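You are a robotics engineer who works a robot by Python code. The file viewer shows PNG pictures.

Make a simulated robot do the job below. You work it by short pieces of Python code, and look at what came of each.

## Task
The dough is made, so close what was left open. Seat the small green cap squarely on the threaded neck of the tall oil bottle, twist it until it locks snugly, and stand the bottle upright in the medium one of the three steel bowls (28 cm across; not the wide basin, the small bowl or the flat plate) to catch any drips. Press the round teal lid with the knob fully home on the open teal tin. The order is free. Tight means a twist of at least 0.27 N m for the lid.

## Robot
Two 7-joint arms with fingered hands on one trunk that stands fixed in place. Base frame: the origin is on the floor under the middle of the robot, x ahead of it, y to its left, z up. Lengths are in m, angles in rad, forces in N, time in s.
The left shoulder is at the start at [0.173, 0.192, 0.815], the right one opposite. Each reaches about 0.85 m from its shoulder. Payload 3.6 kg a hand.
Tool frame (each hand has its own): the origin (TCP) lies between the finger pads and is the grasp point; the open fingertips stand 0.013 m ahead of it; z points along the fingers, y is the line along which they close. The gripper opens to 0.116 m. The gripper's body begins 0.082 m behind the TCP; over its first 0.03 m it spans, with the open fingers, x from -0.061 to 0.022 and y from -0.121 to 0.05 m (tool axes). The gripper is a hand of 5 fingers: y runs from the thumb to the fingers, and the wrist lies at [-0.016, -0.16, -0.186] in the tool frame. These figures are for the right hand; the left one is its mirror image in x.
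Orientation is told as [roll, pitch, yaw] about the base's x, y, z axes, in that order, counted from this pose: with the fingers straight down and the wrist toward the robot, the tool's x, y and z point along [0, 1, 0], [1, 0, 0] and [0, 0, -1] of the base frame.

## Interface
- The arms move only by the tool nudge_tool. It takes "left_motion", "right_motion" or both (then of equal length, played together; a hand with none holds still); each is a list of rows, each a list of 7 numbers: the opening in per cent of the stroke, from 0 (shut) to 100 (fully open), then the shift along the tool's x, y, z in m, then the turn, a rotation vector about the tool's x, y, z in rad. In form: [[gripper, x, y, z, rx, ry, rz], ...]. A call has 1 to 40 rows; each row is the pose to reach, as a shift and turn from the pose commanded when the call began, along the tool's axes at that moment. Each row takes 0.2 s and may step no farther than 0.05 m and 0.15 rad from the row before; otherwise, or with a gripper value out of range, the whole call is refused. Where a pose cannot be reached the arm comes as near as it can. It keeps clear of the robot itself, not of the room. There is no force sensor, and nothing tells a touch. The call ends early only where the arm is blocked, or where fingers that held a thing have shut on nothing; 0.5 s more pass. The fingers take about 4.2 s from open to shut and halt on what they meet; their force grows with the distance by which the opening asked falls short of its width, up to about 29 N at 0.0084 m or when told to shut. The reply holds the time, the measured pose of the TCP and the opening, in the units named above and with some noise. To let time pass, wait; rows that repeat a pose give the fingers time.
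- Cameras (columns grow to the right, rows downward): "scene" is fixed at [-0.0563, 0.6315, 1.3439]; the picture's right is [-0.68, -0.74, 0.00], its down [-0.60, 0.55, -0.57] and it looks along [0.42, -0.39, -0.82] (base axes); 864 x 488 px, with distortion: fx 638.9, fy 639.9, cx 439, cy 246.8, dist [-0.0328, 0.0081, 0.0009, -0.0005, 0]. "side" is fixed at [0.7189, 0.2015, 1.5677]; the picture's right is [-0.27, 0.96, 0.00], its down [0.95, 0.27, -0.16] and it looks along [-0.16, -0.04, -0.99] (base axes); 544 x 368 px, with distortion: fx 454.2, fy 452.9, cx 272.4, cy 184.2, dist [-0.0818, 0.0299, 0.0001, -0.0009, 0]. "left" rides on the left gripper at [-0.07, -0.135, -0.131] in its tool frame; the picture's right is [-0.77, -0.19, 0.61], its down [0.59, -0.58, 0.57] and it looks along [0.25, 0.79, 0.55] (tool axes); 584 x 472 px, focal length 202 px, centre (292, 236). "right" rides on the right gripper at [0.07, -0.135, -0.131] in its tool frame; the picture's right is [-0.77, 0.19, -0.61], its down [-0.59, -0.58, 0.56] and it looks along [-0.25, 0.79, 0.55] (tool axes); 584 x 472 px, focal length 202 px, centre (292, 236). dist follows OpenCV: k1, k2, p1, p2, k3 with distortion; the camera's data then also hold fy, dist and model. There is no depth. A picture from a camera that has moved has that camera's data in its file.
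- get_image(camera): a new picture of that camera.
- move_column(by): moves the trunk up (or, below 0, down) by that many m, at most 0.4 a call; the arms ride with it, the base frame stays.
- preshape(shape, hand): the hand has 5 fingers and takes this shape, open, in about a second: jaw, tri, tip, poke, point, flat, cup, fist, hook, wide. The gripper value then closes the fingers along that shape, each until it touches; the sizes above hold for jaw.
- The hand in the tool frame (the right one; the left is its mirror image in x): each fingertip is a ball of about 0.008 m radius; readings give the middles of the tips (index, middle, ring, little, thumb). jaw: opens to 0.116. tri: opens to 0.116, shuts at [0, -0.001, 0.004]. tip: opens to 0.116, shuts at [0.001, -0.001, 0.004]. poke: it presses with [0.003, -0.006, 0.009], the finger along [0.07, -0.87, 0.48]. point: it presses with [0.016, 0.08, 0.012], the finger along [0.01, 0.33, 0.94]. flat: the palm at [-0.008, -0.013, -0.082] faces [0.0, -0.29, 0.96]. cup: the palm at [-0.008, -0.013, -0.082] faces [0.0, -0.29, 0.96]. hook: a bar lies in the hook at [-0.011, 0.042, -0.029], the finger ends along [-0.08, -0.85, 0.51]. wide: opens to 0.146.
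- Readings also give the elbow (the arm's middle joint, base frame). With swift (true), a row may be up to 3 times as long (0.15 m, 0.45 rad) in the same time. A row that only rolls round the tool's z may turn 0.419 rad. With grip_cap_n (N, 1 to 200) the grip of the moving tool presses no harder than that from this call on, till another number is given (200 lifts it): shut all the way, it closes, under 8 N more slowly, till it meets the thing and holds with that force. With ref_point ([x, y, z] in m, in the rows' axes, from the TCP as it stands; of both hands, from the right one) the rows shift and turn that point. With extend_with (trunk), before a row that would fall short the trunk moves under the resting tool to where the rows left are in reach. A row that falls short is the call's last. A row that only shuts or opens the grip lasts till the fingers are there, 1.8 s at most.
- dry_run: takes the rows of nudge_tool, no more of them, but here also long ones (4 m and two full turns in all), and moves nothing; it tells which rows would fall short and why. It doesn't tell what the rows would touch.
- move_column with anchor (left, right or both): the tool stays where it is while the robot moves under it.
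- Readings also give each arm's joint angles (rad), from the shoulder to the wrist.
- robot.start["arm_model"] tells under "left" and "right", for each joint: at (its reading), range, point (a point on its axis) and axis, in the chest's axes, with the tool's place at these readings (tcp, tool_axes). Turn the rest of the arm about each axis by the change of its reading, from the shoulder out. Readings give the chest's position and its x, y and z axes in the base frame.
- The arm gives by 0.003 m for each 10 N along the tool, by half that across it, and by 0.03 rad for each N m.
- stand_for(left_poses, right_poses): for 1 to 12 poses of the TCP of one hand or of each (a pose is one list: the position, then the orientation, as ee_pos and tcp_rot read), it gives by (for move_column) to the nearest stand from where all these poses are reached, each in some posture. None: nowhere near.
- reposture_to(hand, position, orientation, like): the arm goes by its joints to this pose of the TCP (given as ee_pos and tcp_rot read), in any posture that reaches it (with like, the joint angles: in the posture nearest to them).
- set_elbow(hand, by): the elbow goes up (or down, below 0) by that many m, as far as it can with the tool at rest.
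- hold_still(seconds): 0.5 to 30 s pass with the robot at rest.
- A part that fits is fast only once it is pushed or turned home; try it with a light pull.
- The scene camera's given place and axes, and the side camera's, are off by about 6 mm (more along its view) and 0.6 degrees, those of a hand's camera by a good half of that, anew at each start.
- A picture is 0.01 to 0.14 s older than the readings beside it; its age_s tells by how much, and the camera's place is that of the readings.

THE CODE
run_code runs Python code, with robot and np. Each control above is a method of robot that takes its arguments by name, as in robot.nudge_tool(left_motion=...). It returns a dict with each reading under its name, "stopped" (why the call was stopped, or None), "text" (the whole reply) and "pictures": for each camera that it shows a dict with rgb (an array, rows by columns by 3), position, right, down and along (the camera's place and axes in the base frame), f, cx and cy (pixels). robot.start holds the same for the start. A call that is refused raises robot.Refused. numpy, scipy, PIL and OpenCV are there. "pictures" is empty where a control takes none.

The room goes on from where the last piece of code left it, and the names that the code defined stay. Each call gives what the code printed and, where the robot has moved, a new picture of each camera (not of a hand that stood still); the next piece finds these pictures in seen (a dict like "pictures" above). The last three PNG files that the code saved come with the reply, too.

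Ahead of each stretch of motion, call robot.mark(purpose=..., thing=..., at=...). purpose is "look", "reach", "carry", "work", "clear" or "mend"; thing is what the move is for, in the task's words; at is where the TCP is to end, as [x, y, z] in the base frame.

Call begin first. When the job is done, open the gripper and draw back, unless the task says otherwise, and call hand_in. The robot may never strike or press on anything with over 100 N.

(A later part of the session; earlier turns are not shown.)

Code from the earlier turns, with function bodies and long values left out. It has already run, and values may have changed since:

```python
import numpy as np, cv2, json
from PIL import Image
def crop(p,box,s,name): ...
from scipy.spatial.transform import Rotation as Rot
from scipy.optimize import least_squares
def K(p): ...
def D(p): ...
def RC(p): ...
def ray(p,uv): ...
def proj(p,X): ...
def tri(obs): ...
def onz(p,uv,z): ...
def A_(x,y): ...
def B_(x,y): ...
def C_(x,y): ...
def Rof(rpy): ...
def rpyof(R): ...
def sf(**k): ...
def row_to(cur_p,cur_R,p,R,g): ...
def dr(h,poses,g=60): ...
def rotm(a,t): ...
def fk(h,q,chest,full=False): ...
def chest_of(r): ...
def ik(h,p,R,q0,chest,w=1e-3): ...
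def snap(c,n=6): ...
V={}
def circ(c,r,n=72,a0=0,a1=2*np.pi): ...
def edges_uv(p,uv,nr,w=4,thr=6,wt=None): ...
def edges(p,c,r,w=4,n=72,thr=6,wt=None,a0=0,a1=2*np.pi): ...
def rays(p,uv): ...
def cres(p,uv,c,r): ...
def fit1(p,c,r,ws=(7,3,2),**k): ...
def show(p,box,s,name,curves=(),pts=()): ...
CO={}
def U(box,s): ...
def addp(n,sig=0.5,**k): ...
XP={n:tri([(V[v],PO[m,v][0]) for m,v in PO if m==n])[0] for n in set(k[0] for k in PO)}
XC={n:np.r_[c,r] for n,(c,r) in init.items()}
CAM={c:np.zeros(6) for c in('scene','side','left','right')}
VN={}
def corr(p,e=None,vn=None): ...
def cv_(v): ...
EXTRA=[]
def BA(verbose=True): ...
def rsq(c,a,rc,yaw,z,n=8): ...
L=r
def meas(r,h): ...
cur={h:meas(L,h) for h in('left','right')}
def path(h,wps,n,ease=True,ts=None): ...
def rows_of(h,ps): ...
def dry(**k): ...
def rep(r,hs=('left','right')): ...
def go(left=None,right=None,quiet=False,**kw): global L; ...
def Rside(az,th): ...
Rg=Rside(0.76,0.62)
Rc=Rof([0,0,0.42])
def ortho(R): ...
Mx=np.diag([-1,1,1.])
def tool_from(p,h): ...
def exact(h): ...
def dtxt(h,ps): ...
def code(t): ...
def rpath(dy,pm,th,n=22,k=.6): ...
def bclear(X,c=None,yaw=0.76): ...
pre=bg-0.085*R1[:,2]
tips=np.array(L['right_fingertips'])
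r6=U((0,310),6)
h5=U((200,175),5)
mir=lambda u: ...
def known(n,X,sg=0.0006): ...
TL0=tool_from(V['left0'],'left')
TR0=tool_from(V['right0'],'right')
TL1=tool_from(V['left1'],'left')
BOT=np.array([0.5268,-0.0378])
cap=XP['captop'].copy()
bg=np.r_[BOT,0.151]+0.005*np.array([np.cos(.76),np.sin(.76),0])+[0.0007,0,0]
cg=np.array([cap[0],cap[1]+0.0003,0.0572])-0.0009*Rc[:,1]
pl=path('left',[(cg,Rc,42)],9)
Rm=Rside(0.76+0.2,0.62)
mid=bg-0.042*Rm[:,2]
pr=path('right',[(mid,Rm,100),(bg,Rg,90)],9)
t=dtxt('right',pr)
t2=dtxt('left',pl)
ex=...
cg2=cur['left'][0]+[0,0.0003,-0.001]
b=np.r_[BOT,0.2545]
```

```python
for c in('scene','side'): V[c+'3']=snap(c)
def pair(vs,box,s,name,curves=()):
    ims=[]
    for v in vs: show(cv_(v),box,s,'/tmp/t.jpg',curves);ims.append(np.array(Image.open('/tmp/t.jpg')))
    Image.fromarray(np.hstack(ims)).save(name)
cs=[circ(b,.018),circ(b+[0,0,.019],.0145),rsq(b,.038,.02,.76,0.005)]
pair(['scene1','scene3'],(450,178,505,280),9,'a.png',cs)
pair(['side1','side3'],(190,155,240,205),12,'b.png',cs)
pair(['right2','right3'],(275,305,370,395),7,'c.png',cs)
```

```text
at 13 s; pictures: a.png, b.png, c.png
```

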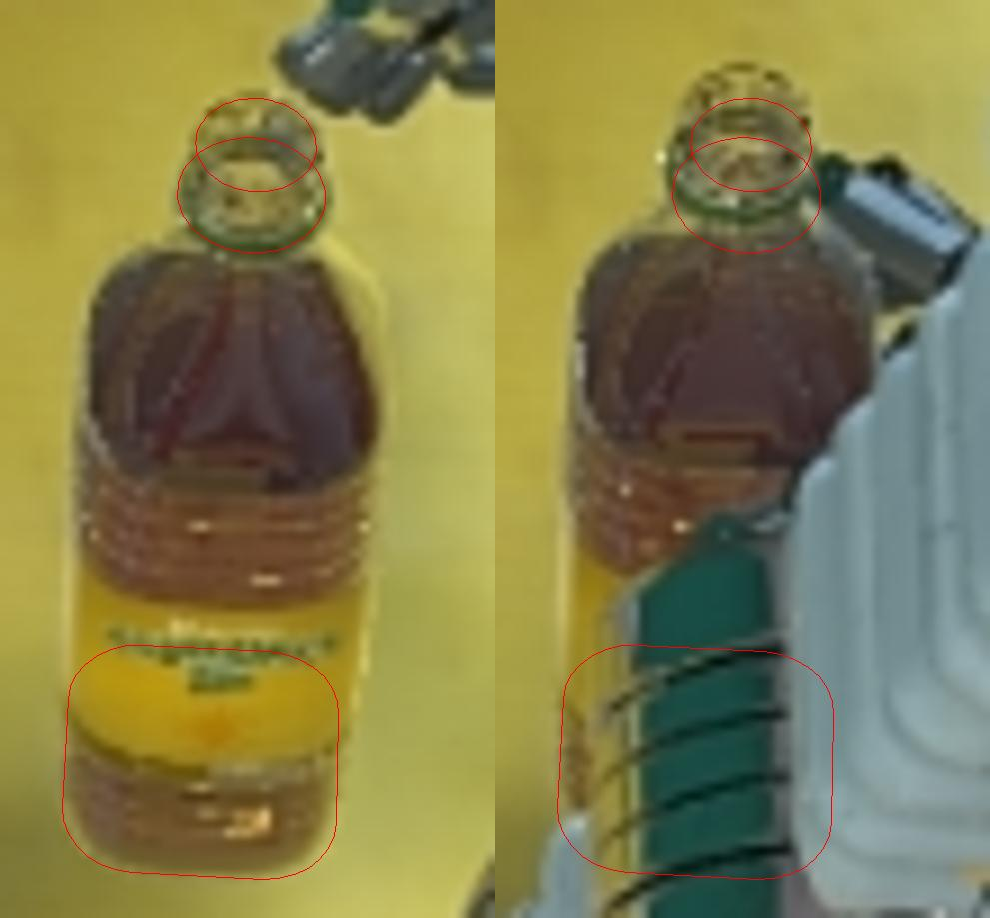

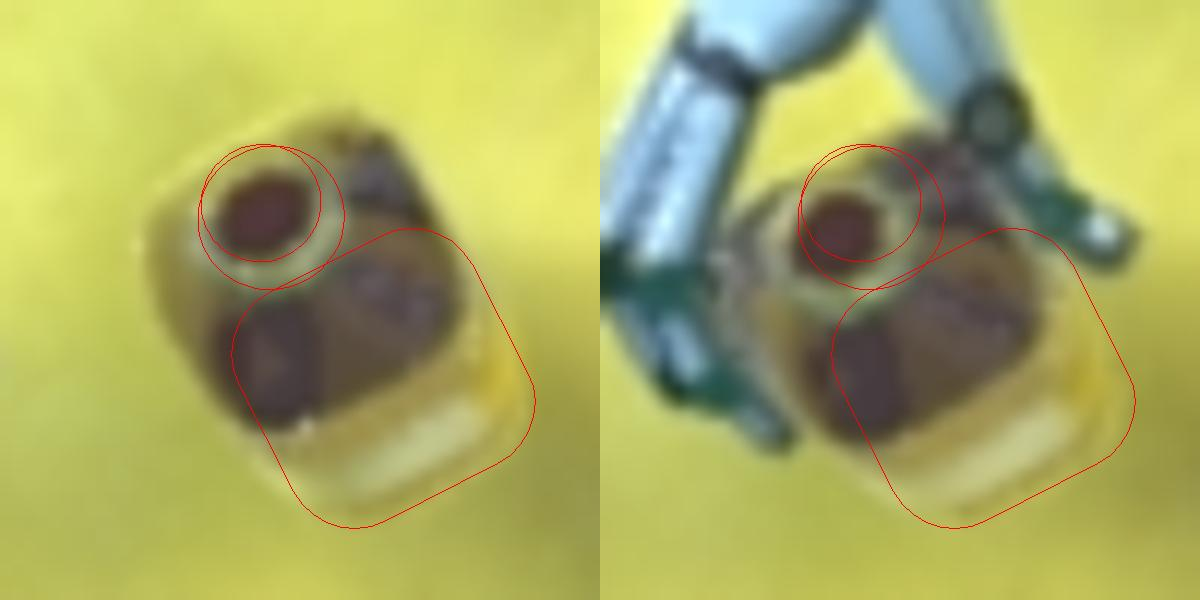

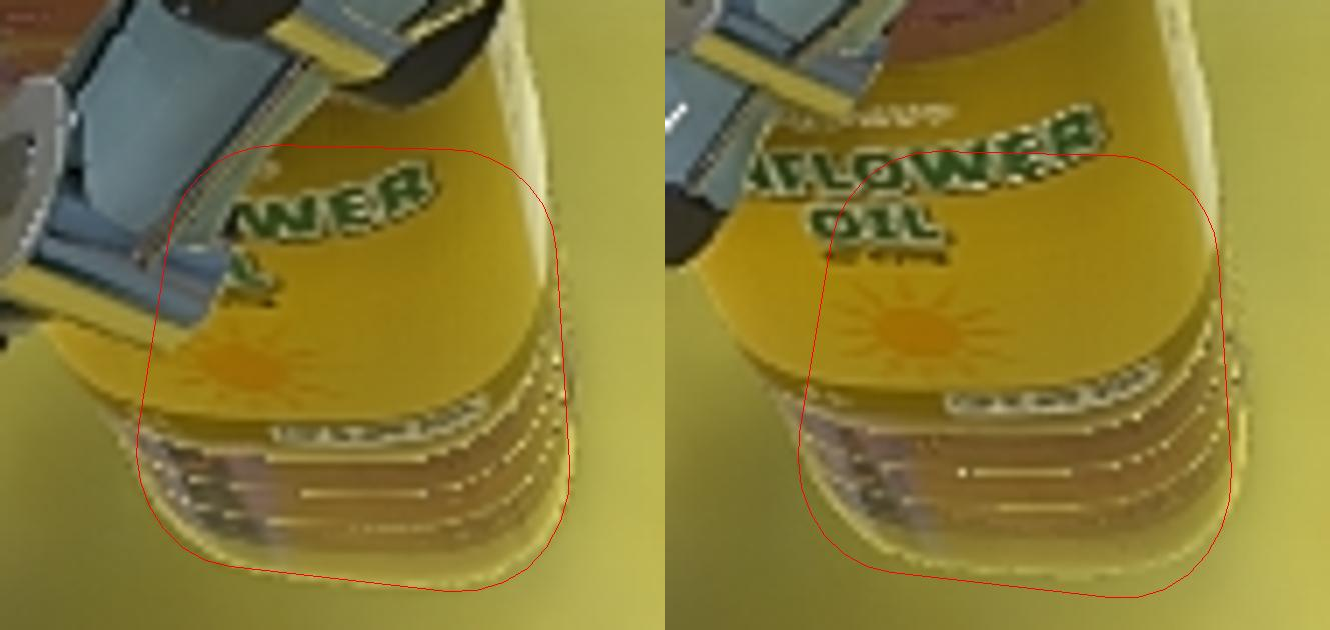

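```python
def hit(p,uv):
    o,d=ray(p,uv)
    for s in np.arange(0.05,0.5,0.0002):
        if bclear(o+s*d)<=0: return o+s*d
def shift(pa,pb,box,m=8):
    a=cv2.resize(pa['rgbf'][box[1]:box[3],box[0]:box[2]].astype(np.float32),None,fx=6,fy=6,interpolation=cv2.INTER_CUBIC)
    b_=cv2.resize(pb['rgbf'][box[1]-m:box[3]+m,box[0]-m:box[2]+m].astype(np.float32),None,fx=6,fy=6,interpolation=cv2.INTER_CUBIC)
    r=cv2.matchTemplate(b_,a,cv2.TM_CCOEFF_NORMED);_,mx,_,lc=cv2.minMaxLoc(r);return np.array(lc)/6-m,mx
obs=[]
for va,vb,box,X in(('right2','right3',(302,351,319,363),None),('right2','right3',(318,328,339,341),None),('right2','right3',(312,360,346,371),None),
    ('right2','right3',(225,145,286,174),b),('right2','right3',(220,118,273,142),b+[0,0,.017]),('scene1','scene3',(469,192,487,207),b),('side1','side3',(206,167,220,181),b),('side1','side3',(218,186,233,198),None)):
    d,mx=shift(V[va],V[vb],box);uv=np.array([(box[0]+box[2]-1)/2,(box[1]+box[3]-1)/2])
    if X is None:
        X=hit(cv_(va),uv) if 'right' in va else onz(cv_(va),uv,0.065)
    obs.append((vb,X,proj(cv_(va),X)[0]+d));print(va,X,d,round(mx,2))
c0=np.r_[BOT,0]
f=lambda x:np.concatenate([proj(cv_(v),c0+x[:3]+Rot.from_rotvec(x[3:]).apply(X-c0))[0]-u for v,X,u in obs])
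s=least_squares(f,np.zeros(6));print(s.x,s.fun,np.sqrt(np.diag(np.linalg.inv(s.jac.T@s.jac)))*.25)
print('ring now',c0+s.x[:3]+Rot.from_rotvec(s.x[3:]).apply(b-c0))
```

```text
right2 [ 0.4992 -0.0111  0.0776] [ 1. -5.] 0.66
right2 [ 0.4834 -0.0286  0.1148] [ 1.     -7.8333] 0.74
right2 [ 0.4885 -0.0216  0.0622] [ 1.1667 -4.5   ] 0.74
right2 [ 0.5268 -0.0378  0.2545] [ 1.     -4.3333] 0.6
right2 [ 0.5268 -0.0378  0.2715] [ 2.3333 -2.8333] 0.63
scene1 [ 0.5268 -0.0378  0.2545] [-1.     -3.1667] 0.65
side1 [ 0.5268 -0.0378  0.2545] [-2.1667  1.8333] 0.92
side1 [ 0.5488 -0.0116  0.065 ] [-1.   0.5] 0.96
[ 0.     -0.0022  0.0016  0.0124  0.0268  0.0343] [ 0.1632  0.1932 -0.3409  0.0719  0.0008 -0.3397  0.261   0.1716 -0.3342
  0.0035  0.5108 -0.3304 -0.2887 -0.2041  0.2445 -0.4995] [0.0005 0.0005 0.0001 0.0022 0.0031 0.0095]
ring now [ 0.5337 -0.043   0.256 ]
at 13 s; pictures: none, as the robot has not moved
```

```python
tilt=np.array([s.x[3],s.x[4],0]);cb=c0+s.x[:3];Rinv=Rot.from_rotvec(-tilt).as_matrix()
pR=cb*[1,1,0]+Rinv@(cur['right'][0]-cb)+[0,0,-0.0004];RR=Rinv@cur['right'][1];print(pR-cur['right'][0])
N=np.r_[cb[:2],0.2735]
def Ry(y): return Rof([0,0,y])
def carry(y0,n=20,zh=0.305):
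    return path('left',[(cur['left'][0]+[-0.004,-0.004,0.06],Rc,0),([0.555,0.20,0.28],Ry(0.42+(y0-.42)*.1),0),([N[0]+.005,N[1]+0.04,0.325],Ry(0.42+(y0-.42)*.85),0),([N[0],N[1],zh],Ry(y0),0)],n)
for y0 in(0.2,0.42,0.7,1.0,1.3):
    ps=carry(y0)+[(np.r_[N[:2],0.278],Ry(y0),0)]+[(np.r_[N[:2],0.275],Ry(y),0) for y in np.arange(0,-3.3,-.25)]
    print(y0,dtxt('left',ps))
```

```text
[-0.004   0.0018 -0.0021]
0.2 left hand would fall short: row 33, 34, 35 (row 33: the arm would meet the robot's body; short by 0.0 m and 1.902 rad; no clear posture reaches the last pose from here; it does with the tool turned by [-0.052, -0.524, 0.0] rad about the base axes; with extend_with the robot looks for a place from which the rows are in reach)
0.42 left hand would fall short: row 33, 34, 35 (row 33: the arm would meet the robot's body; short by 0.0 m and 1.902 rad; no clear posture reaches the last pose from here; it does with the tool turned by [-0.052, -0.524, 0.0] rad about the base axes; with extend_with the robot looks for a place from which the rows are in reach)
0.7 left hand would fall short: row 33, 34, 35 (row 33: the arm is stretched; short by 0.0 m and 1.92 rad; no clear posture reaches the last pose from here; it does with the tool turned by [-0.052, -0.524, 0.0] rad about the base axes; with extend_with the robot looks for a place from which the rows are in reach)
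1.0 left hand would fall short: row 33, 34, 35 (row 33: the arm is stretched; short by 0.001 m and 1.902 rad; no clear posture reaches the last pose from here; it does with the tool turned by [-0.052, -0.524, 0.0] rad about the base axes; with extend_with the robot looks for a place from which the rows are in reach)
1.3 left hand would fall short: row 33, 34, 35 (row 33: the arm would meet the robot's body; short by 0.001 m and 1.885 rad; no clear posture reaches the last pose from here; it does with the tool turned by [-0.052, -0.524, 0.0] rad about the base axes; with extend_with the robot looks for a place from which the rows are in reach)
at 13 s; pictures: scene, side
```

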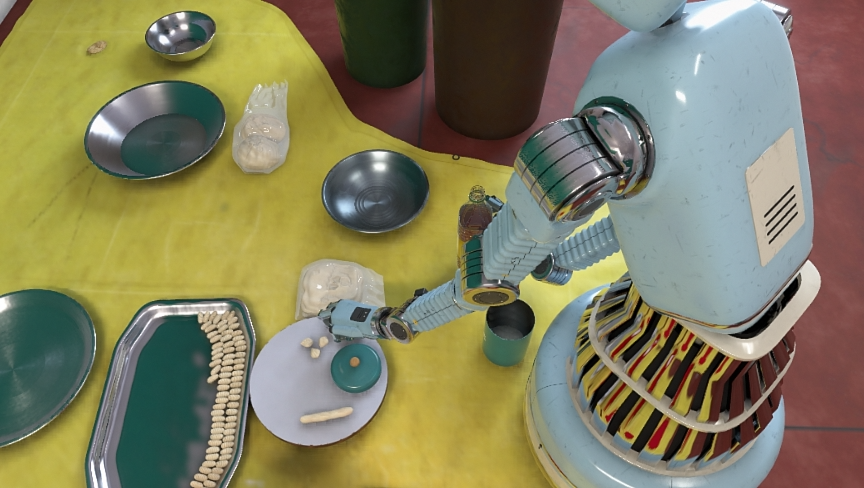

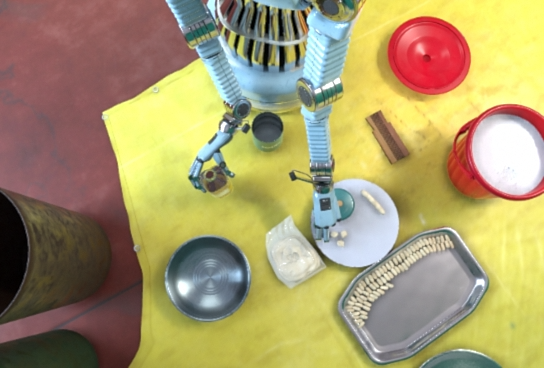

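```python
def rows_of(h,ps):
    out=[];prev=np.zeros(3)
    for p,R,g in ps:
        r=np.array(row_to(*cur[h],p,R,min(100,max(0,g))),float);v=r[4:];n=np.linalg.norm(v)
        if n>1e-6:
            c=[v+2*np.pi*k*v/n for k in(-1,0,1)];v=min(c,key=lambda u:np.linalg.norm(u-prev))
        r[4:]=v;prev=v;out.append([float(x) for x in r])
    return out
y0=1.1
pl=carry(y0,21,0.303)
rr=path('right',[(pR,RR,0)],6);pr=rr+[rr[-1]]*15
print(np.abs(np.diff(np.array(rows_of('left',pl))[:,1:],axis=0)).max(0))
t=dtxt('left',pl+[(np.r_[N[:2],0.275],Ry(y),0) for y in np.arange(1.1,-2.6,-.25)]);print(t)
if 'every row' in t:
    robot.mark(purpose='carry',thing='small green cap',at=[float(N[0]),float(N[1]),0.278])
    go(left=pl,right=pr);ex()
    for c in('left','right','scene','side'): V[c+'4']=snap(c)
    b4=np.r_[N[:2],0.2545];e=exact('left');cc=e[0]+e[1]@[0,0.002,0]
    cs=[circ(b4,.018),circ(b4+[0,0,.019],.0145),rsq(b4,.038,.02,.79,0.005),circ(cc+[0,0,.0016],.017),circ(cc-[0,0,.0153],.017)]
    show(cv_('right4'),(180,50,320,190),7,'a.png',cs)
    show(cv_('left4'),(260,215,400,355),7,'b.png',cs)
```

```text
[0.0295 0.018  0.0318 0.     0.     0.0804]
every row is in reach
["left joints allow a turn about the tool's z of: [3.84, -0.175]", "right joints allow a turn about the tool's z of: [0.175, 0.0]"]
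t 17.3 stopped None
  left [ 0.5249 -0.0425  0.3026] [-0.001, 0.0, 1.098] err mm [-1.9 -2.5 -0.4] mrad [-0.5 -0.9 -2. ] gap 0.0283
    tips [[-0.0106, 0.0235, 0.005], [0.0101, 0.0235, 0.0051], [0.0267, -0.0253, -0.0648], [0.0383, -0.0271, -0.0713], [0.0, -0.0214, 0.0045]]
    q [0.977, -0.176, -0.794, 1.168, -0.628, -1.998, 2.011] elbow [0.2995, 0.0751, 0.5219]
  right [ 0.5279 -0.0318  0.1491] [0.958, -0.032, -0.813] err mm [0.8 0.7 0.2] mrad [-5.9 -0.4 -2.2] gap 0.0893
    tips [[0.0076, 0.0487, 0.0055], [-0.0107, 0.0492, 0.0048], [-0.0272, 0.0478, 0.0001], [-0.0439, 0.0468, -0.0161], [-0.0004, -0.0494, 0.0054]]
    q [0.618, -0.028, -0.674, 0.583, 1.332, 1.009, 0.382] elbow [0.2128, -0.1446, 0.4826]
 exact left [ 0.5264 -0.0431  0.3013] err mm [-0.45 -3.09 -1.69] mrad [-1.2 -2.3 -0.7]
 exact right [ 0.5261 -0.0316  0.1493] err mm [-1.03  0.95  0.35] mrad [-6.4 -3.  -2. ]
at 17 s; pictures: scene, right, left, side, a.png, b.png
```

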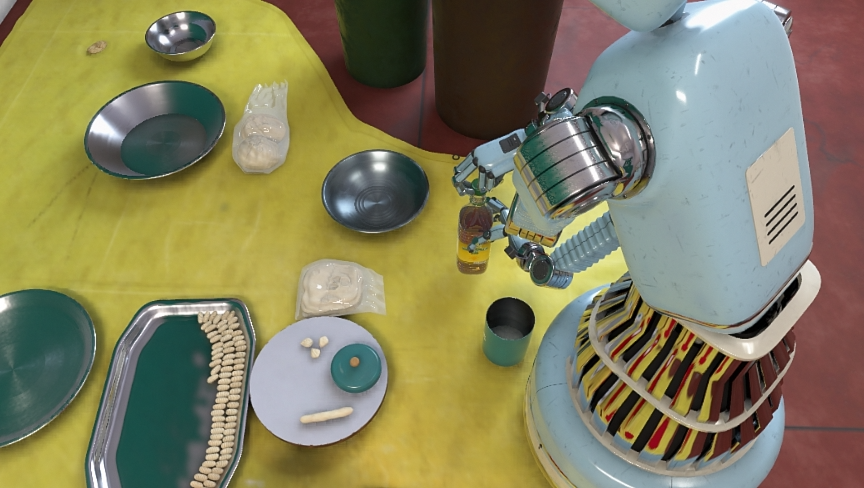

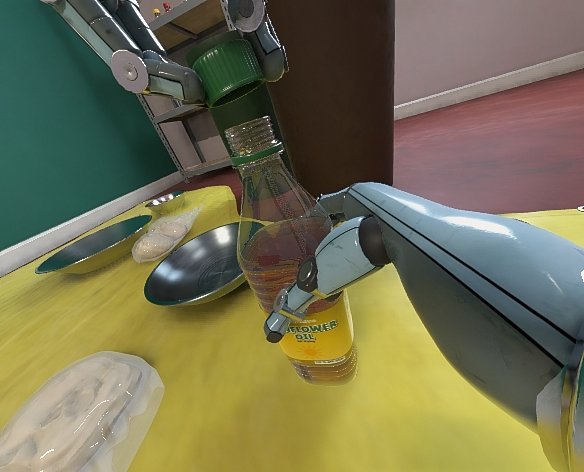

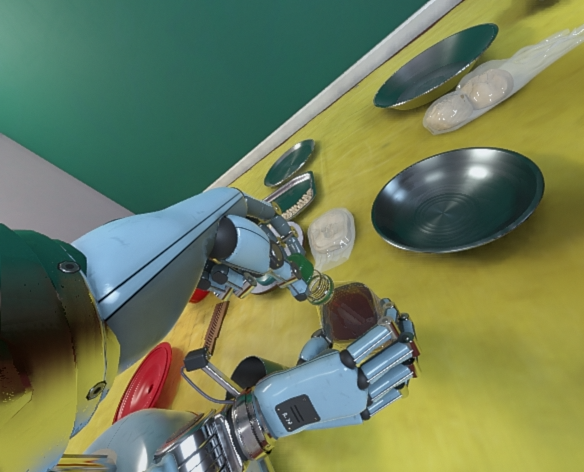

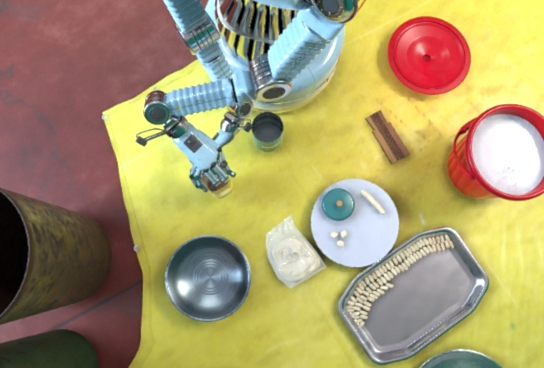

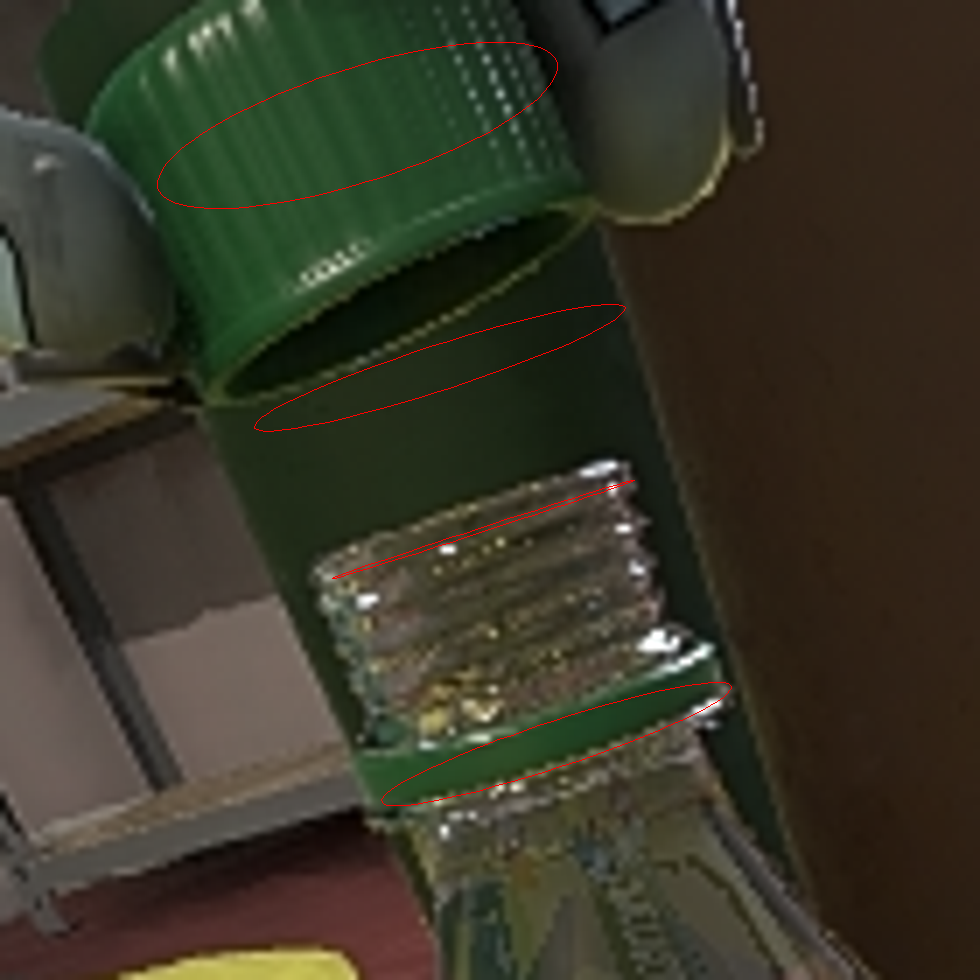

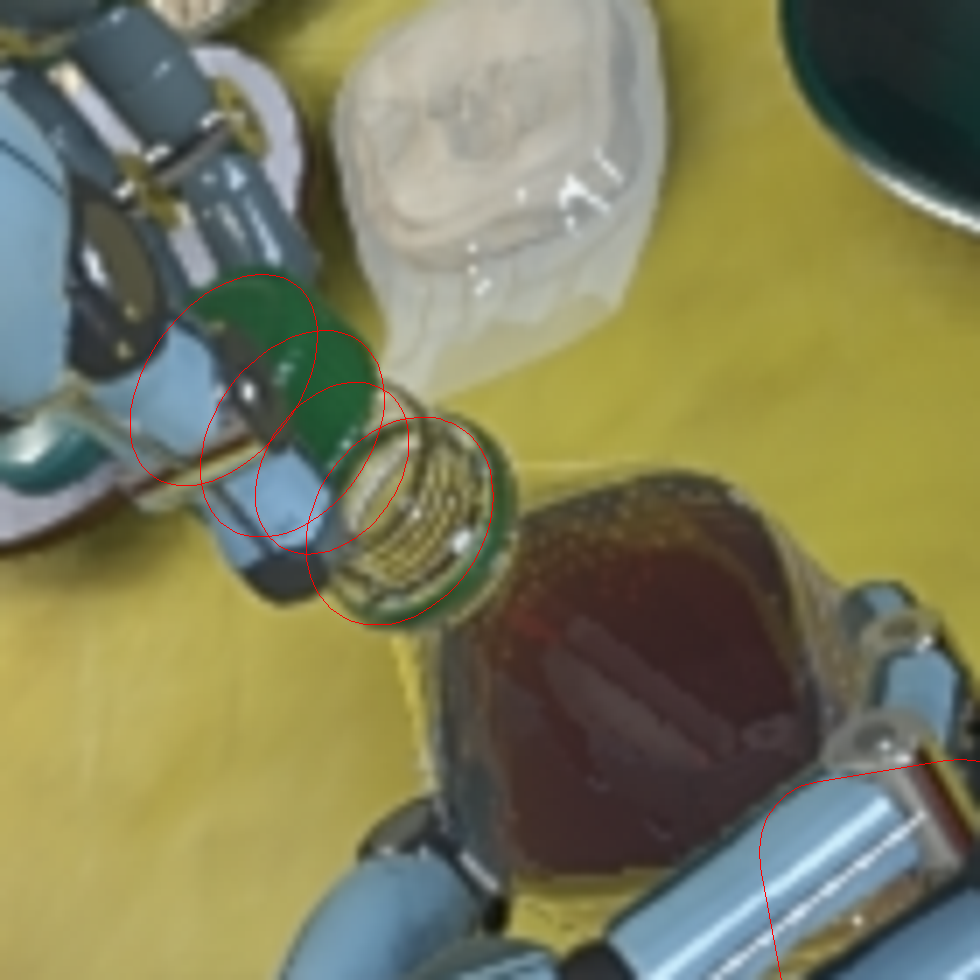

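```python
for v in('left1','left2','left4','right2','right4'):
    try:
        c,r,e=fit1(cv_(v),XC['bowl'][:3],XC['bowl'][3],ws=(3,2),n=120,wt=[.5,.5,-1],thr=15);print(v,c,r,len(e),cres(cv_(v),e,XC['bowl'][:3],XC['bowl'][3]).mean())
        if v in('left4',): CO['bowl',v]=e
    except Exception as x: print(v,x)
c,r,e=fit1(cv_('left2'),XC['board'][:3],XC['board'][3],ws=(3,1.5),n=120,wt=[0,0,-1],thr=15);CO['board','left2']=e;print(c,r,len(e))
e=exact('left');tp=[e[0]+e[1]@np.array(L['left_fingertips'][i]) for i in(0,1,4)]
def ball(p,X,r):
    d=X-p['position'];d/=np.linalg.norm(d);u=np.cross(d,[0,0,1]);u/=np.linalg.norm(u);w=np.cross(d,u)
    return np.array([X+r*(u*np.cos(t)+w*np.sin(t)) for t in np.linspace(0,6.28,40)])
show(cv_('right4'),(150,0,320,185),6,'a.png',[ball(cv_('right4'),X,.008) for X in tp])
show(cv_('left4'),(275,235,345,315),13,'b.png',[ball(cv_('left4'),X,.008) for X in tp])
show(cv_('left4'),(300,130,560,430),3.5,'c.png',[circ(XC['bowl'][:3],XC['bowl'][3])],proj(cv_('left4'),[XP['bowlc'],XP['bagc']]))
```

```text
left1 [0.8365 0.0137 0.0612] 0.14269172978886152 49 -0.40000700293162106
left2 [0.8341 0.0137 0.0612] 0.1424247608927888 35 -0.1881902917134703
left4 [0.8346 0.0115 0.0612] 0.13992881628725715 101 0.16711606233547718
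right2 [0.8386 0.0144 0.0612] 0.14177263104006876 92 -0.1873497437306535
right4 [0.8397 0.0144 0.0612] 0.14284925832872236 87 -0.46131421808120565
[0.5255 0.434  0.0403] 0.1488054902572246 52
at 17 s; pictures: a.png, b.png, c.png
```

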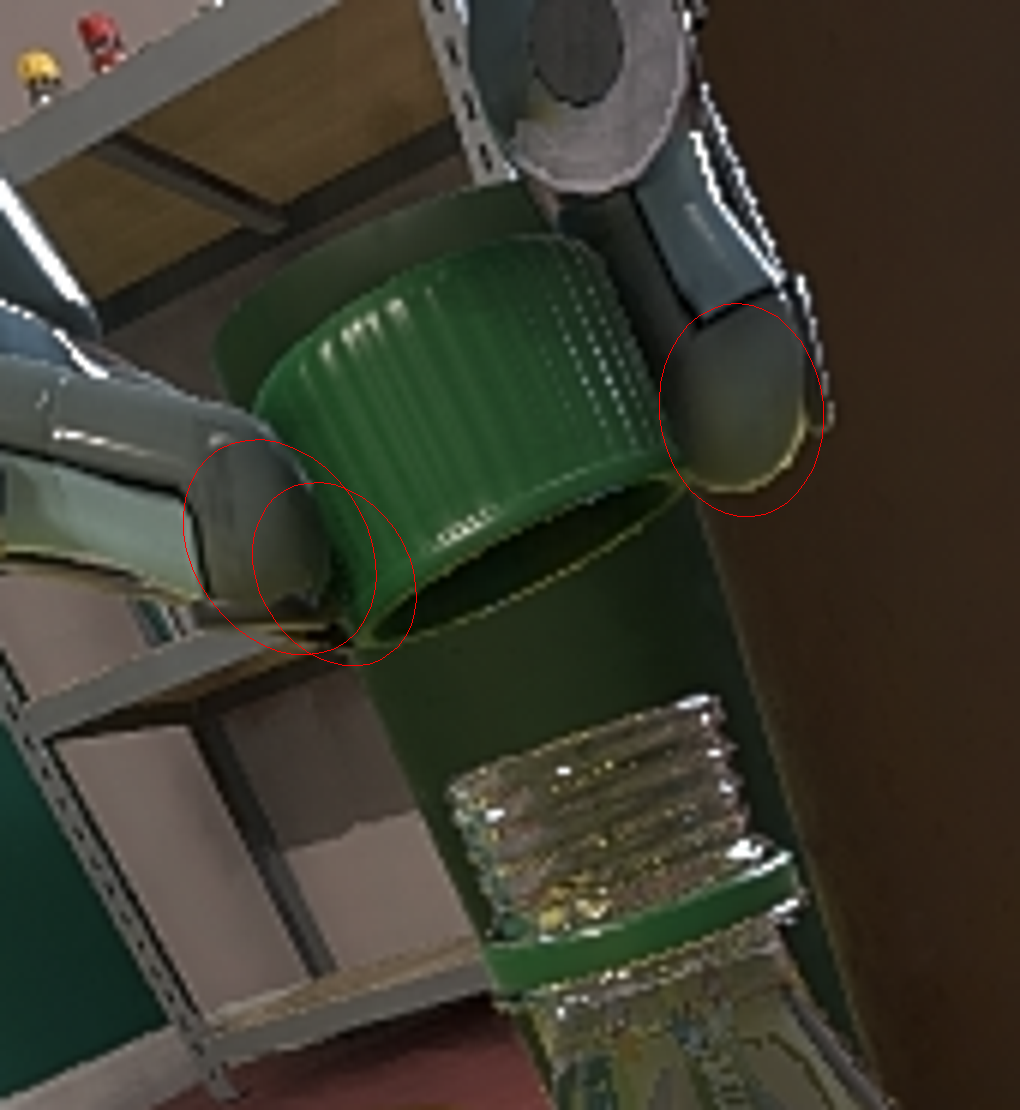

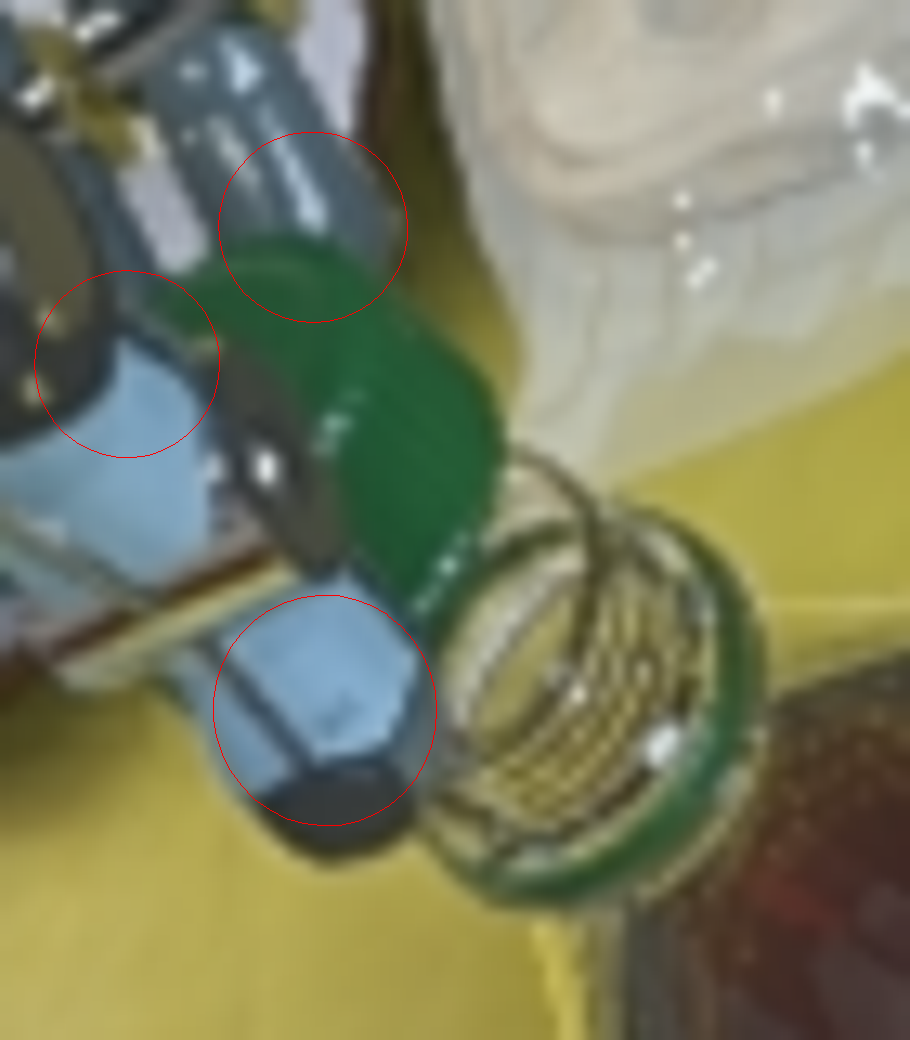

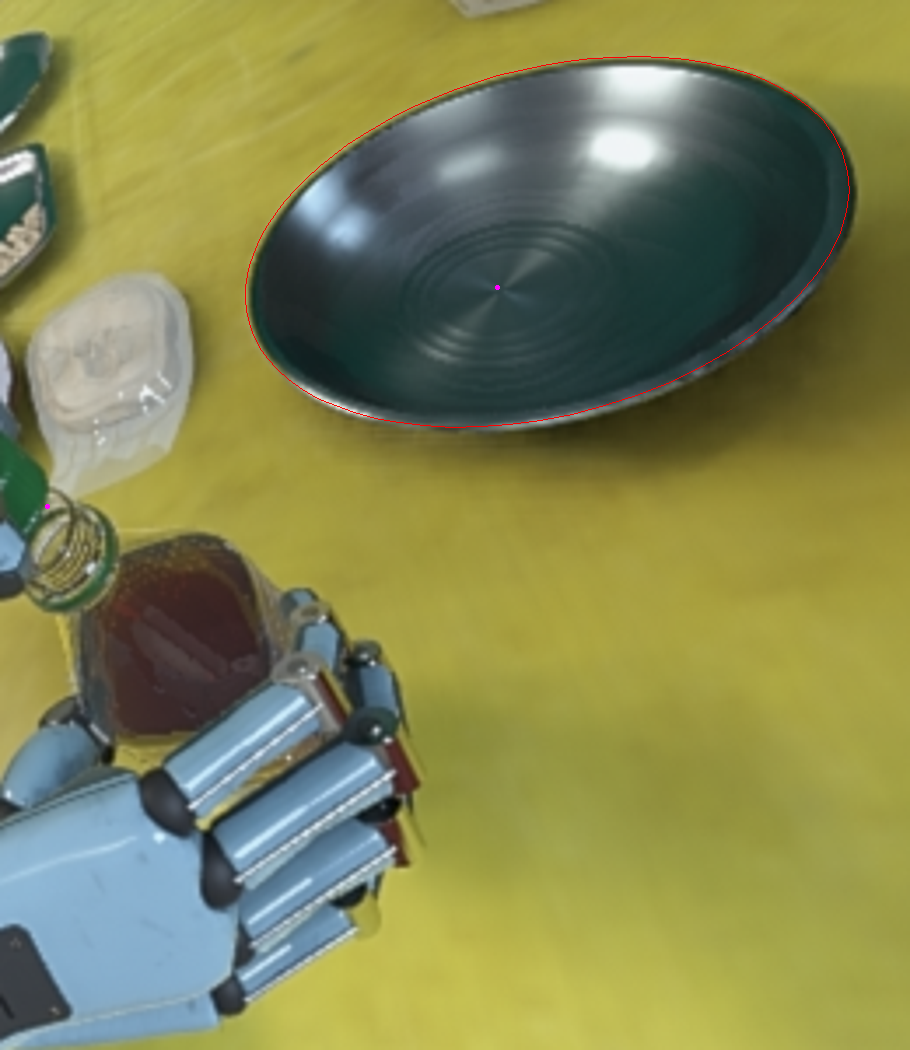

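```python
q6=U((150,0),6);l13=U((275,235),13)
TL4=tool_from(V['left4'],'left')
known('li4',TL4[0]+TL4[1]@[-.0097,.0236,.0053]);addp('li4',.9,right4=q6(243,511),left4=l13(310,227))
known('lt4',TL4[0]+TL4[1]@[0,-.0214,.0043]);addp('lt4',.9,right4=q6(725,388))
addp('bowlc',.6,left4=U((300,130),3.5)(503,290),right2=U((205,105),3.5)(53,578))
for v in('right2','right4'):
    c,r,e=fit1(cv_(v),XC['bowl'][:3],XC['bowl'][3],ws=(3,2),n=120,wt=[.5,.5,-1],thr=15);CO['bowl',v]=e
BA(False);print(CAM);print({k:v*1e3 for k,v in VN.items()});print(XC,XP['knob'],XP['captop'],XP['ring'])
def frame(t):
    return Rot.from_rotvec([t[0],t[1],0]).as_matrix()
def ring3(c,t,r,h=0,n=180):
    a=np.linspace(0,2*np.pi,n,endpoint=False);return c+np.c_[r*np.cos(a),r*np.sin(a),np.full(n,h)]@frame(t).T
def sdist(poly,pts):
    a=poly;b_=np.roll(poly,-1,0);d=b_-a;sgn=np.sign((a[:,0]*b_[:,1]-a[:,1]*b_[:,0]).sum());out=[]
    for u in pts:
        k=np.clip(((u-a)*d).sum(1)/((d*d).sum(1)+1e-12),0,1);e=u-(a+k[:,None]*d);n=np.linalg.norm(e,axis=1);i=n.argmin()
        out.append(n[i]*sgn*np.sign(e[i,0]*d[i,1]-e[i,1]*d[i,0]))
    return np.array(out)
from scipy.spatial import ConvexHull
def sil(p,rings):
    u=proj(p,np.vstack(rings));return u[ConvexHull(u).vertices]
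show(cv_('right4'),(185,30,275,115),12,'a.png')
show(cv_('right4'),(218,108,293,175),14,'b.png')
```

```text
{'scene': array([-0.0003,  0.0007, -0.0012, -0.0028,  0.0106,  0.0045]), 'side': array([-0.0006, -0.0001, -0.0021, -0.0004,  0.0002, -0.0012]), 'left': array([ 0.0008,  0.0022, -0.0047, -0.0017, -0.0015, -0.0017]), 'right': array([ 0.0006,  0.0006,  0.0125, -0.0101,  0.0004,  0.0004])}
{'left0': array([ 0.0091,  0.0104,  0.4005,  0.0477, -0.0148,  0.6063]), 'right0': array([-0.766 , -0.1361, -0.5555,  0.0931, -1.3663,  0.0208]), 'left1': array([ 0.399 ,  0.5065, -0.1265, -0.4291,  0.3612, -0.4398]), 'right1': array([ 0.0719, -0.1668,  0.2207,  0.3844,  0.5185,  0.2362]), 'left2': array([ 0.0536,  0.046 , -0.3472, -0.3321,  0.0017,  0.0493]), 'left4': array([-0.4281, -0.4458,  0.0022,  0.6228, -0.4427, -0.3101]), 'right2': array([ 0.0893,  0.1271, -0.1275, -0.2394,  0.1506, -0.2427]), 'right4': array([ 0.5465,  0.2092,  0.6108, -0.6582,  0.5204,  0.0105])}
{'board': array([0.5265, 0.4358, 0.0396, 0.1497]), 'bowl': array([0.8378, 0.0139, 0.0595, 0.141 ]), 'tin': array([0.3133, 0.0673, 0.1338, 0.0516])} [0.4843 0.364  0.0813] [0.5661 0.3178 0.0565] [ 0.5276 -0.0389  0.2529]
at 17 s; pictures: a.png, b.png
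```

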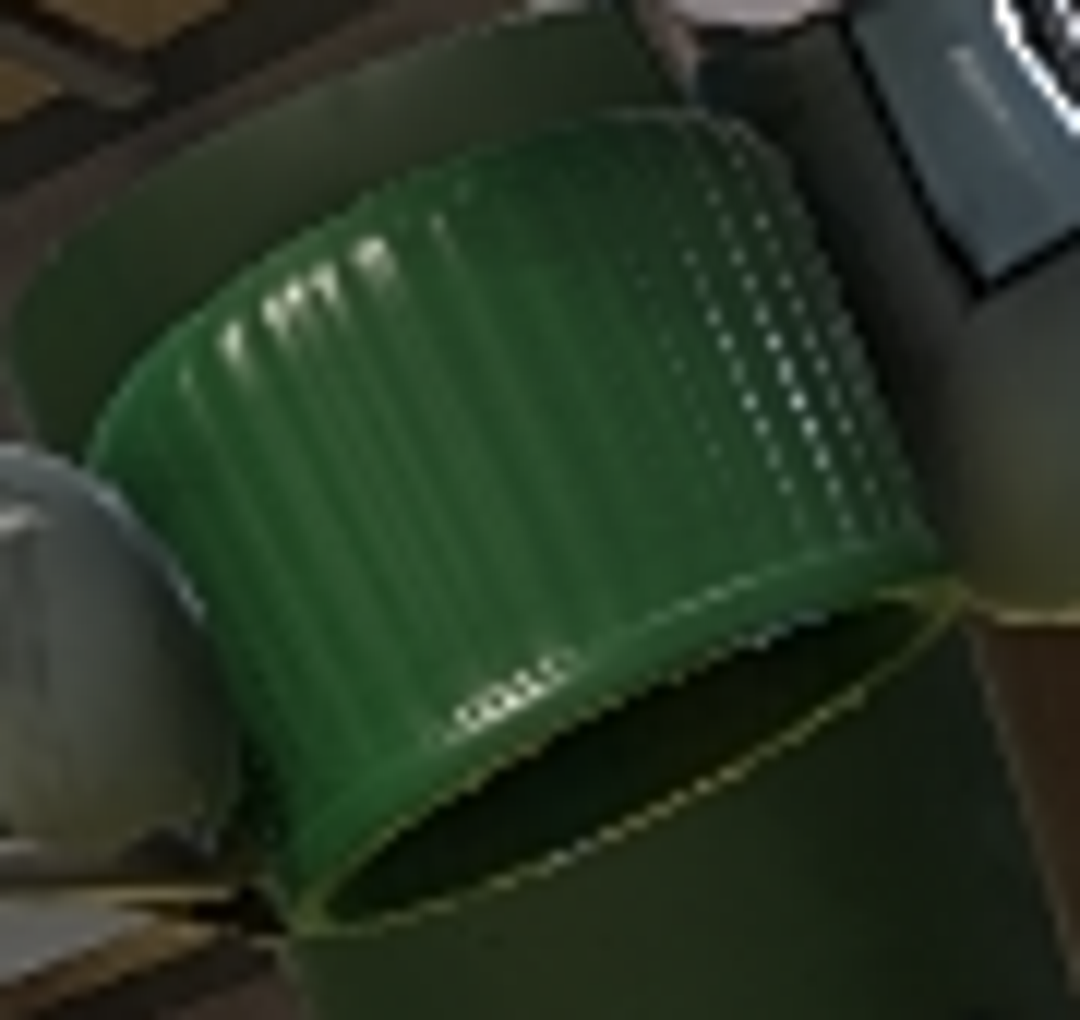

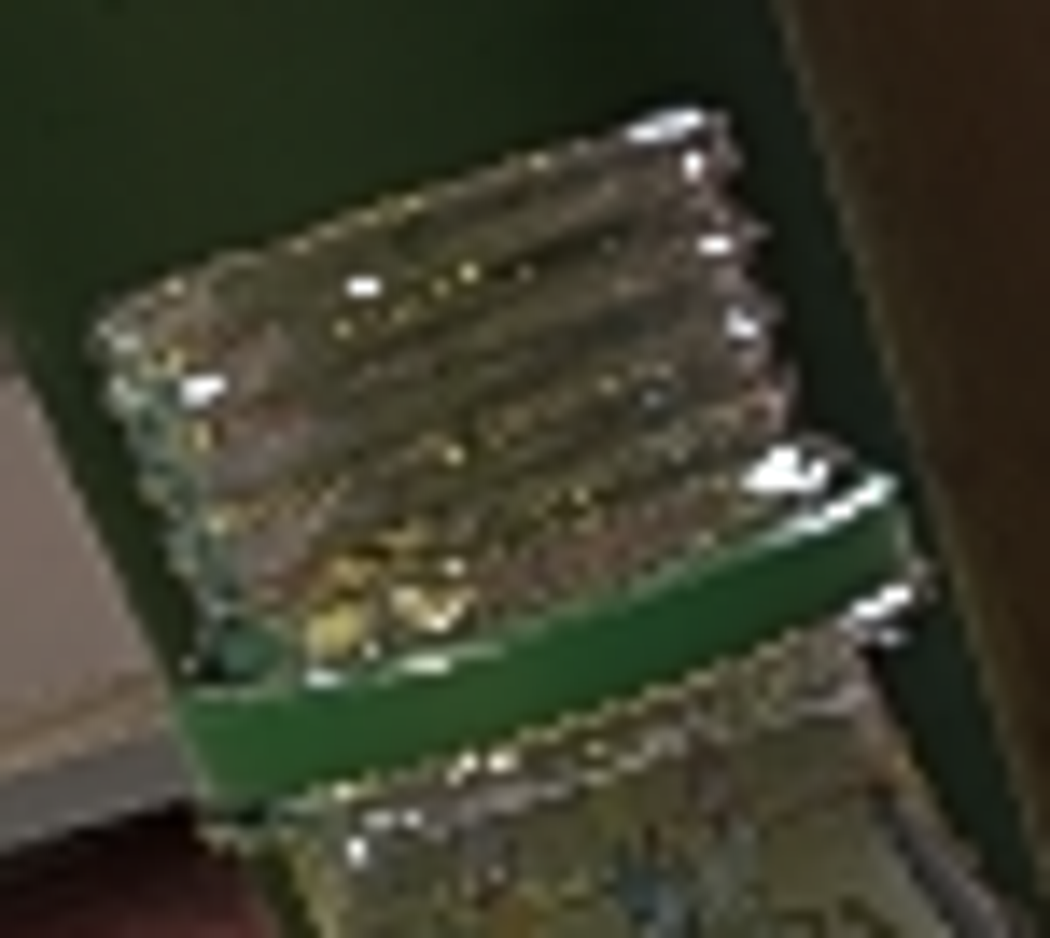

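```python
u12=U((185,30),12);u14=U((218,108),14);M=lambda f,l:np.array([f(*x) for x in l])
capR=M(u12,[(100,435),(150,355),(250,265),(400,170),(550,115),(680,110),(760,135),(800,190),(860,335),(930,520),(965,590),(900,670),(750,775),(560,870),(400,925),(320,937),(285,900)])
capI=M(u12,[(322,912),(370,860),(450,798),(600,712),(750,642),(880,600),(928,608),(870,672),(740,762),(560,850),(400,913)])
capL=M(l13,[(165,290),(215,255),(275,236),(335,245),(400,295),(470,365),(502,440),(490,510)])
pR4,pL4=cv_('right4'),cv_('left4')
def caprings(x): return [ring3(x[:3],x[3:5],x[5]),ring3(x[:3],x[3:5],x[5]-.0003,x[6]-.002),ring3(x[:3],x[3:5],x[5]-.0018,x[6])]
def fcap(x): return np.r_[sdist(sil(pR4,caprings(x)),capR),sdist(proj(pR4,ring3(x[:3],x[3:5],x[7])),capI),sdist(sil(pL4,caprings(x)),capL)]
sc=least_squares(fcap,[.527,-.041,.287,0,0,.017,.018,.015],x_scale=[.001]*3+[.03]*2+[.001]*3);print('cap',sc.x,sc.fun.std(),np.sqrt(np.diag(np.linalg.inv(sc.jac.T@sc.jac)))*.4)
nT=M(u14,[(95,318),(200,265),(400,195),(600,135),(722,112)]);rT=M(u14,[(175,700),(320,695),(500,652),(700,572),(895,490)]);rB=M(u14,[(215,805),(330,790),(500,740),(700,668),(905,565),(172,715),(205,790),(900,505),(912,550)])
nTL=M(l13,[(510,447),(562,472),(603,540),(595,620),(553,703),(490,758)]);rSL=M(l13,[(650,510),(710,555),(752,650),(735,750),(670,830),(580,895),(510,905),(460,875)]);rTL=M(l13,[(715,640),(700,750),(630,820),(540,872)])
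def nrings(x): return [ring3(x[:3],x[3:5],x[5]),ring3(x[:3],x[3:5],x[6],-x[7]),ring3(x[:3],x[3:5],x[6],-x[7]-x[8])]
def fneck(x):
    a,b_,c=nrings(x)
    return np.r_[sdist(sil(pR4,[a,a-[0,0,.002]]),nT),sdist(proj(pR4,b_),rT),sdist(sil(pR4,[b_,c]),rB),sdist(proj(pL4,a),nTL)*.5,sdist(sil(pL4,[b_,c]),rSL),sdist(proj(pL4,b_),rTL),x[3:5]*20]
sn=least_squares(fneck,[.529,-.04,.274,0,0,.0145,.017,.017,.004],x_scale=[.001]*3+[.03]*2+[.001]*4);print('neck',sn.x,sn.fun.std(),np.sqrt(np.diag(np.linalg.inv(sn.jac.T@sn.jac)))*.4)
print('cap in tool',TL4[1].T@(sc.x[:3]-TL4[0]),TL4[1].T@frame(sc.x[3:5])[:,2])
cs=caprings(sc.x)+nrings(sn.x)
show(pR4,(180,20,320,190),6,'a.png',cs);show(pL4,(275,235,345,315),12,'b.png',cs)
show(pR4,(205,105,375,400),3.5,'c.png',[rsq(sn.x,.038,.02,.79,z) for z in(0.005,0.185)])
```

```text
cap [ 0.5266 -0.0415  0.2878 -0.1116  0.0602  0.0182  0.0181  0.0165] 0.6307495553890275 [0.0002 0.0001 0.0001 0.0044 0.0041 0.0001 0.0001 0.0002]
neck [ 0.5276 -0.0406  0.2747 -0.0165 -0.0198  0.0165  0.0177  0.0183  0.0037] 0.8717348694617107 [0.0002 0.0001 0.0001 0.0065 0.0084 0.0005 0.0001 0.0001 0.0002]
cap in tool [0.0005 0.0016 0.0135] [-0.0056  0.1264 -0.992 ]
at 17 s; pictures: a.png, b.png, c.png
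```

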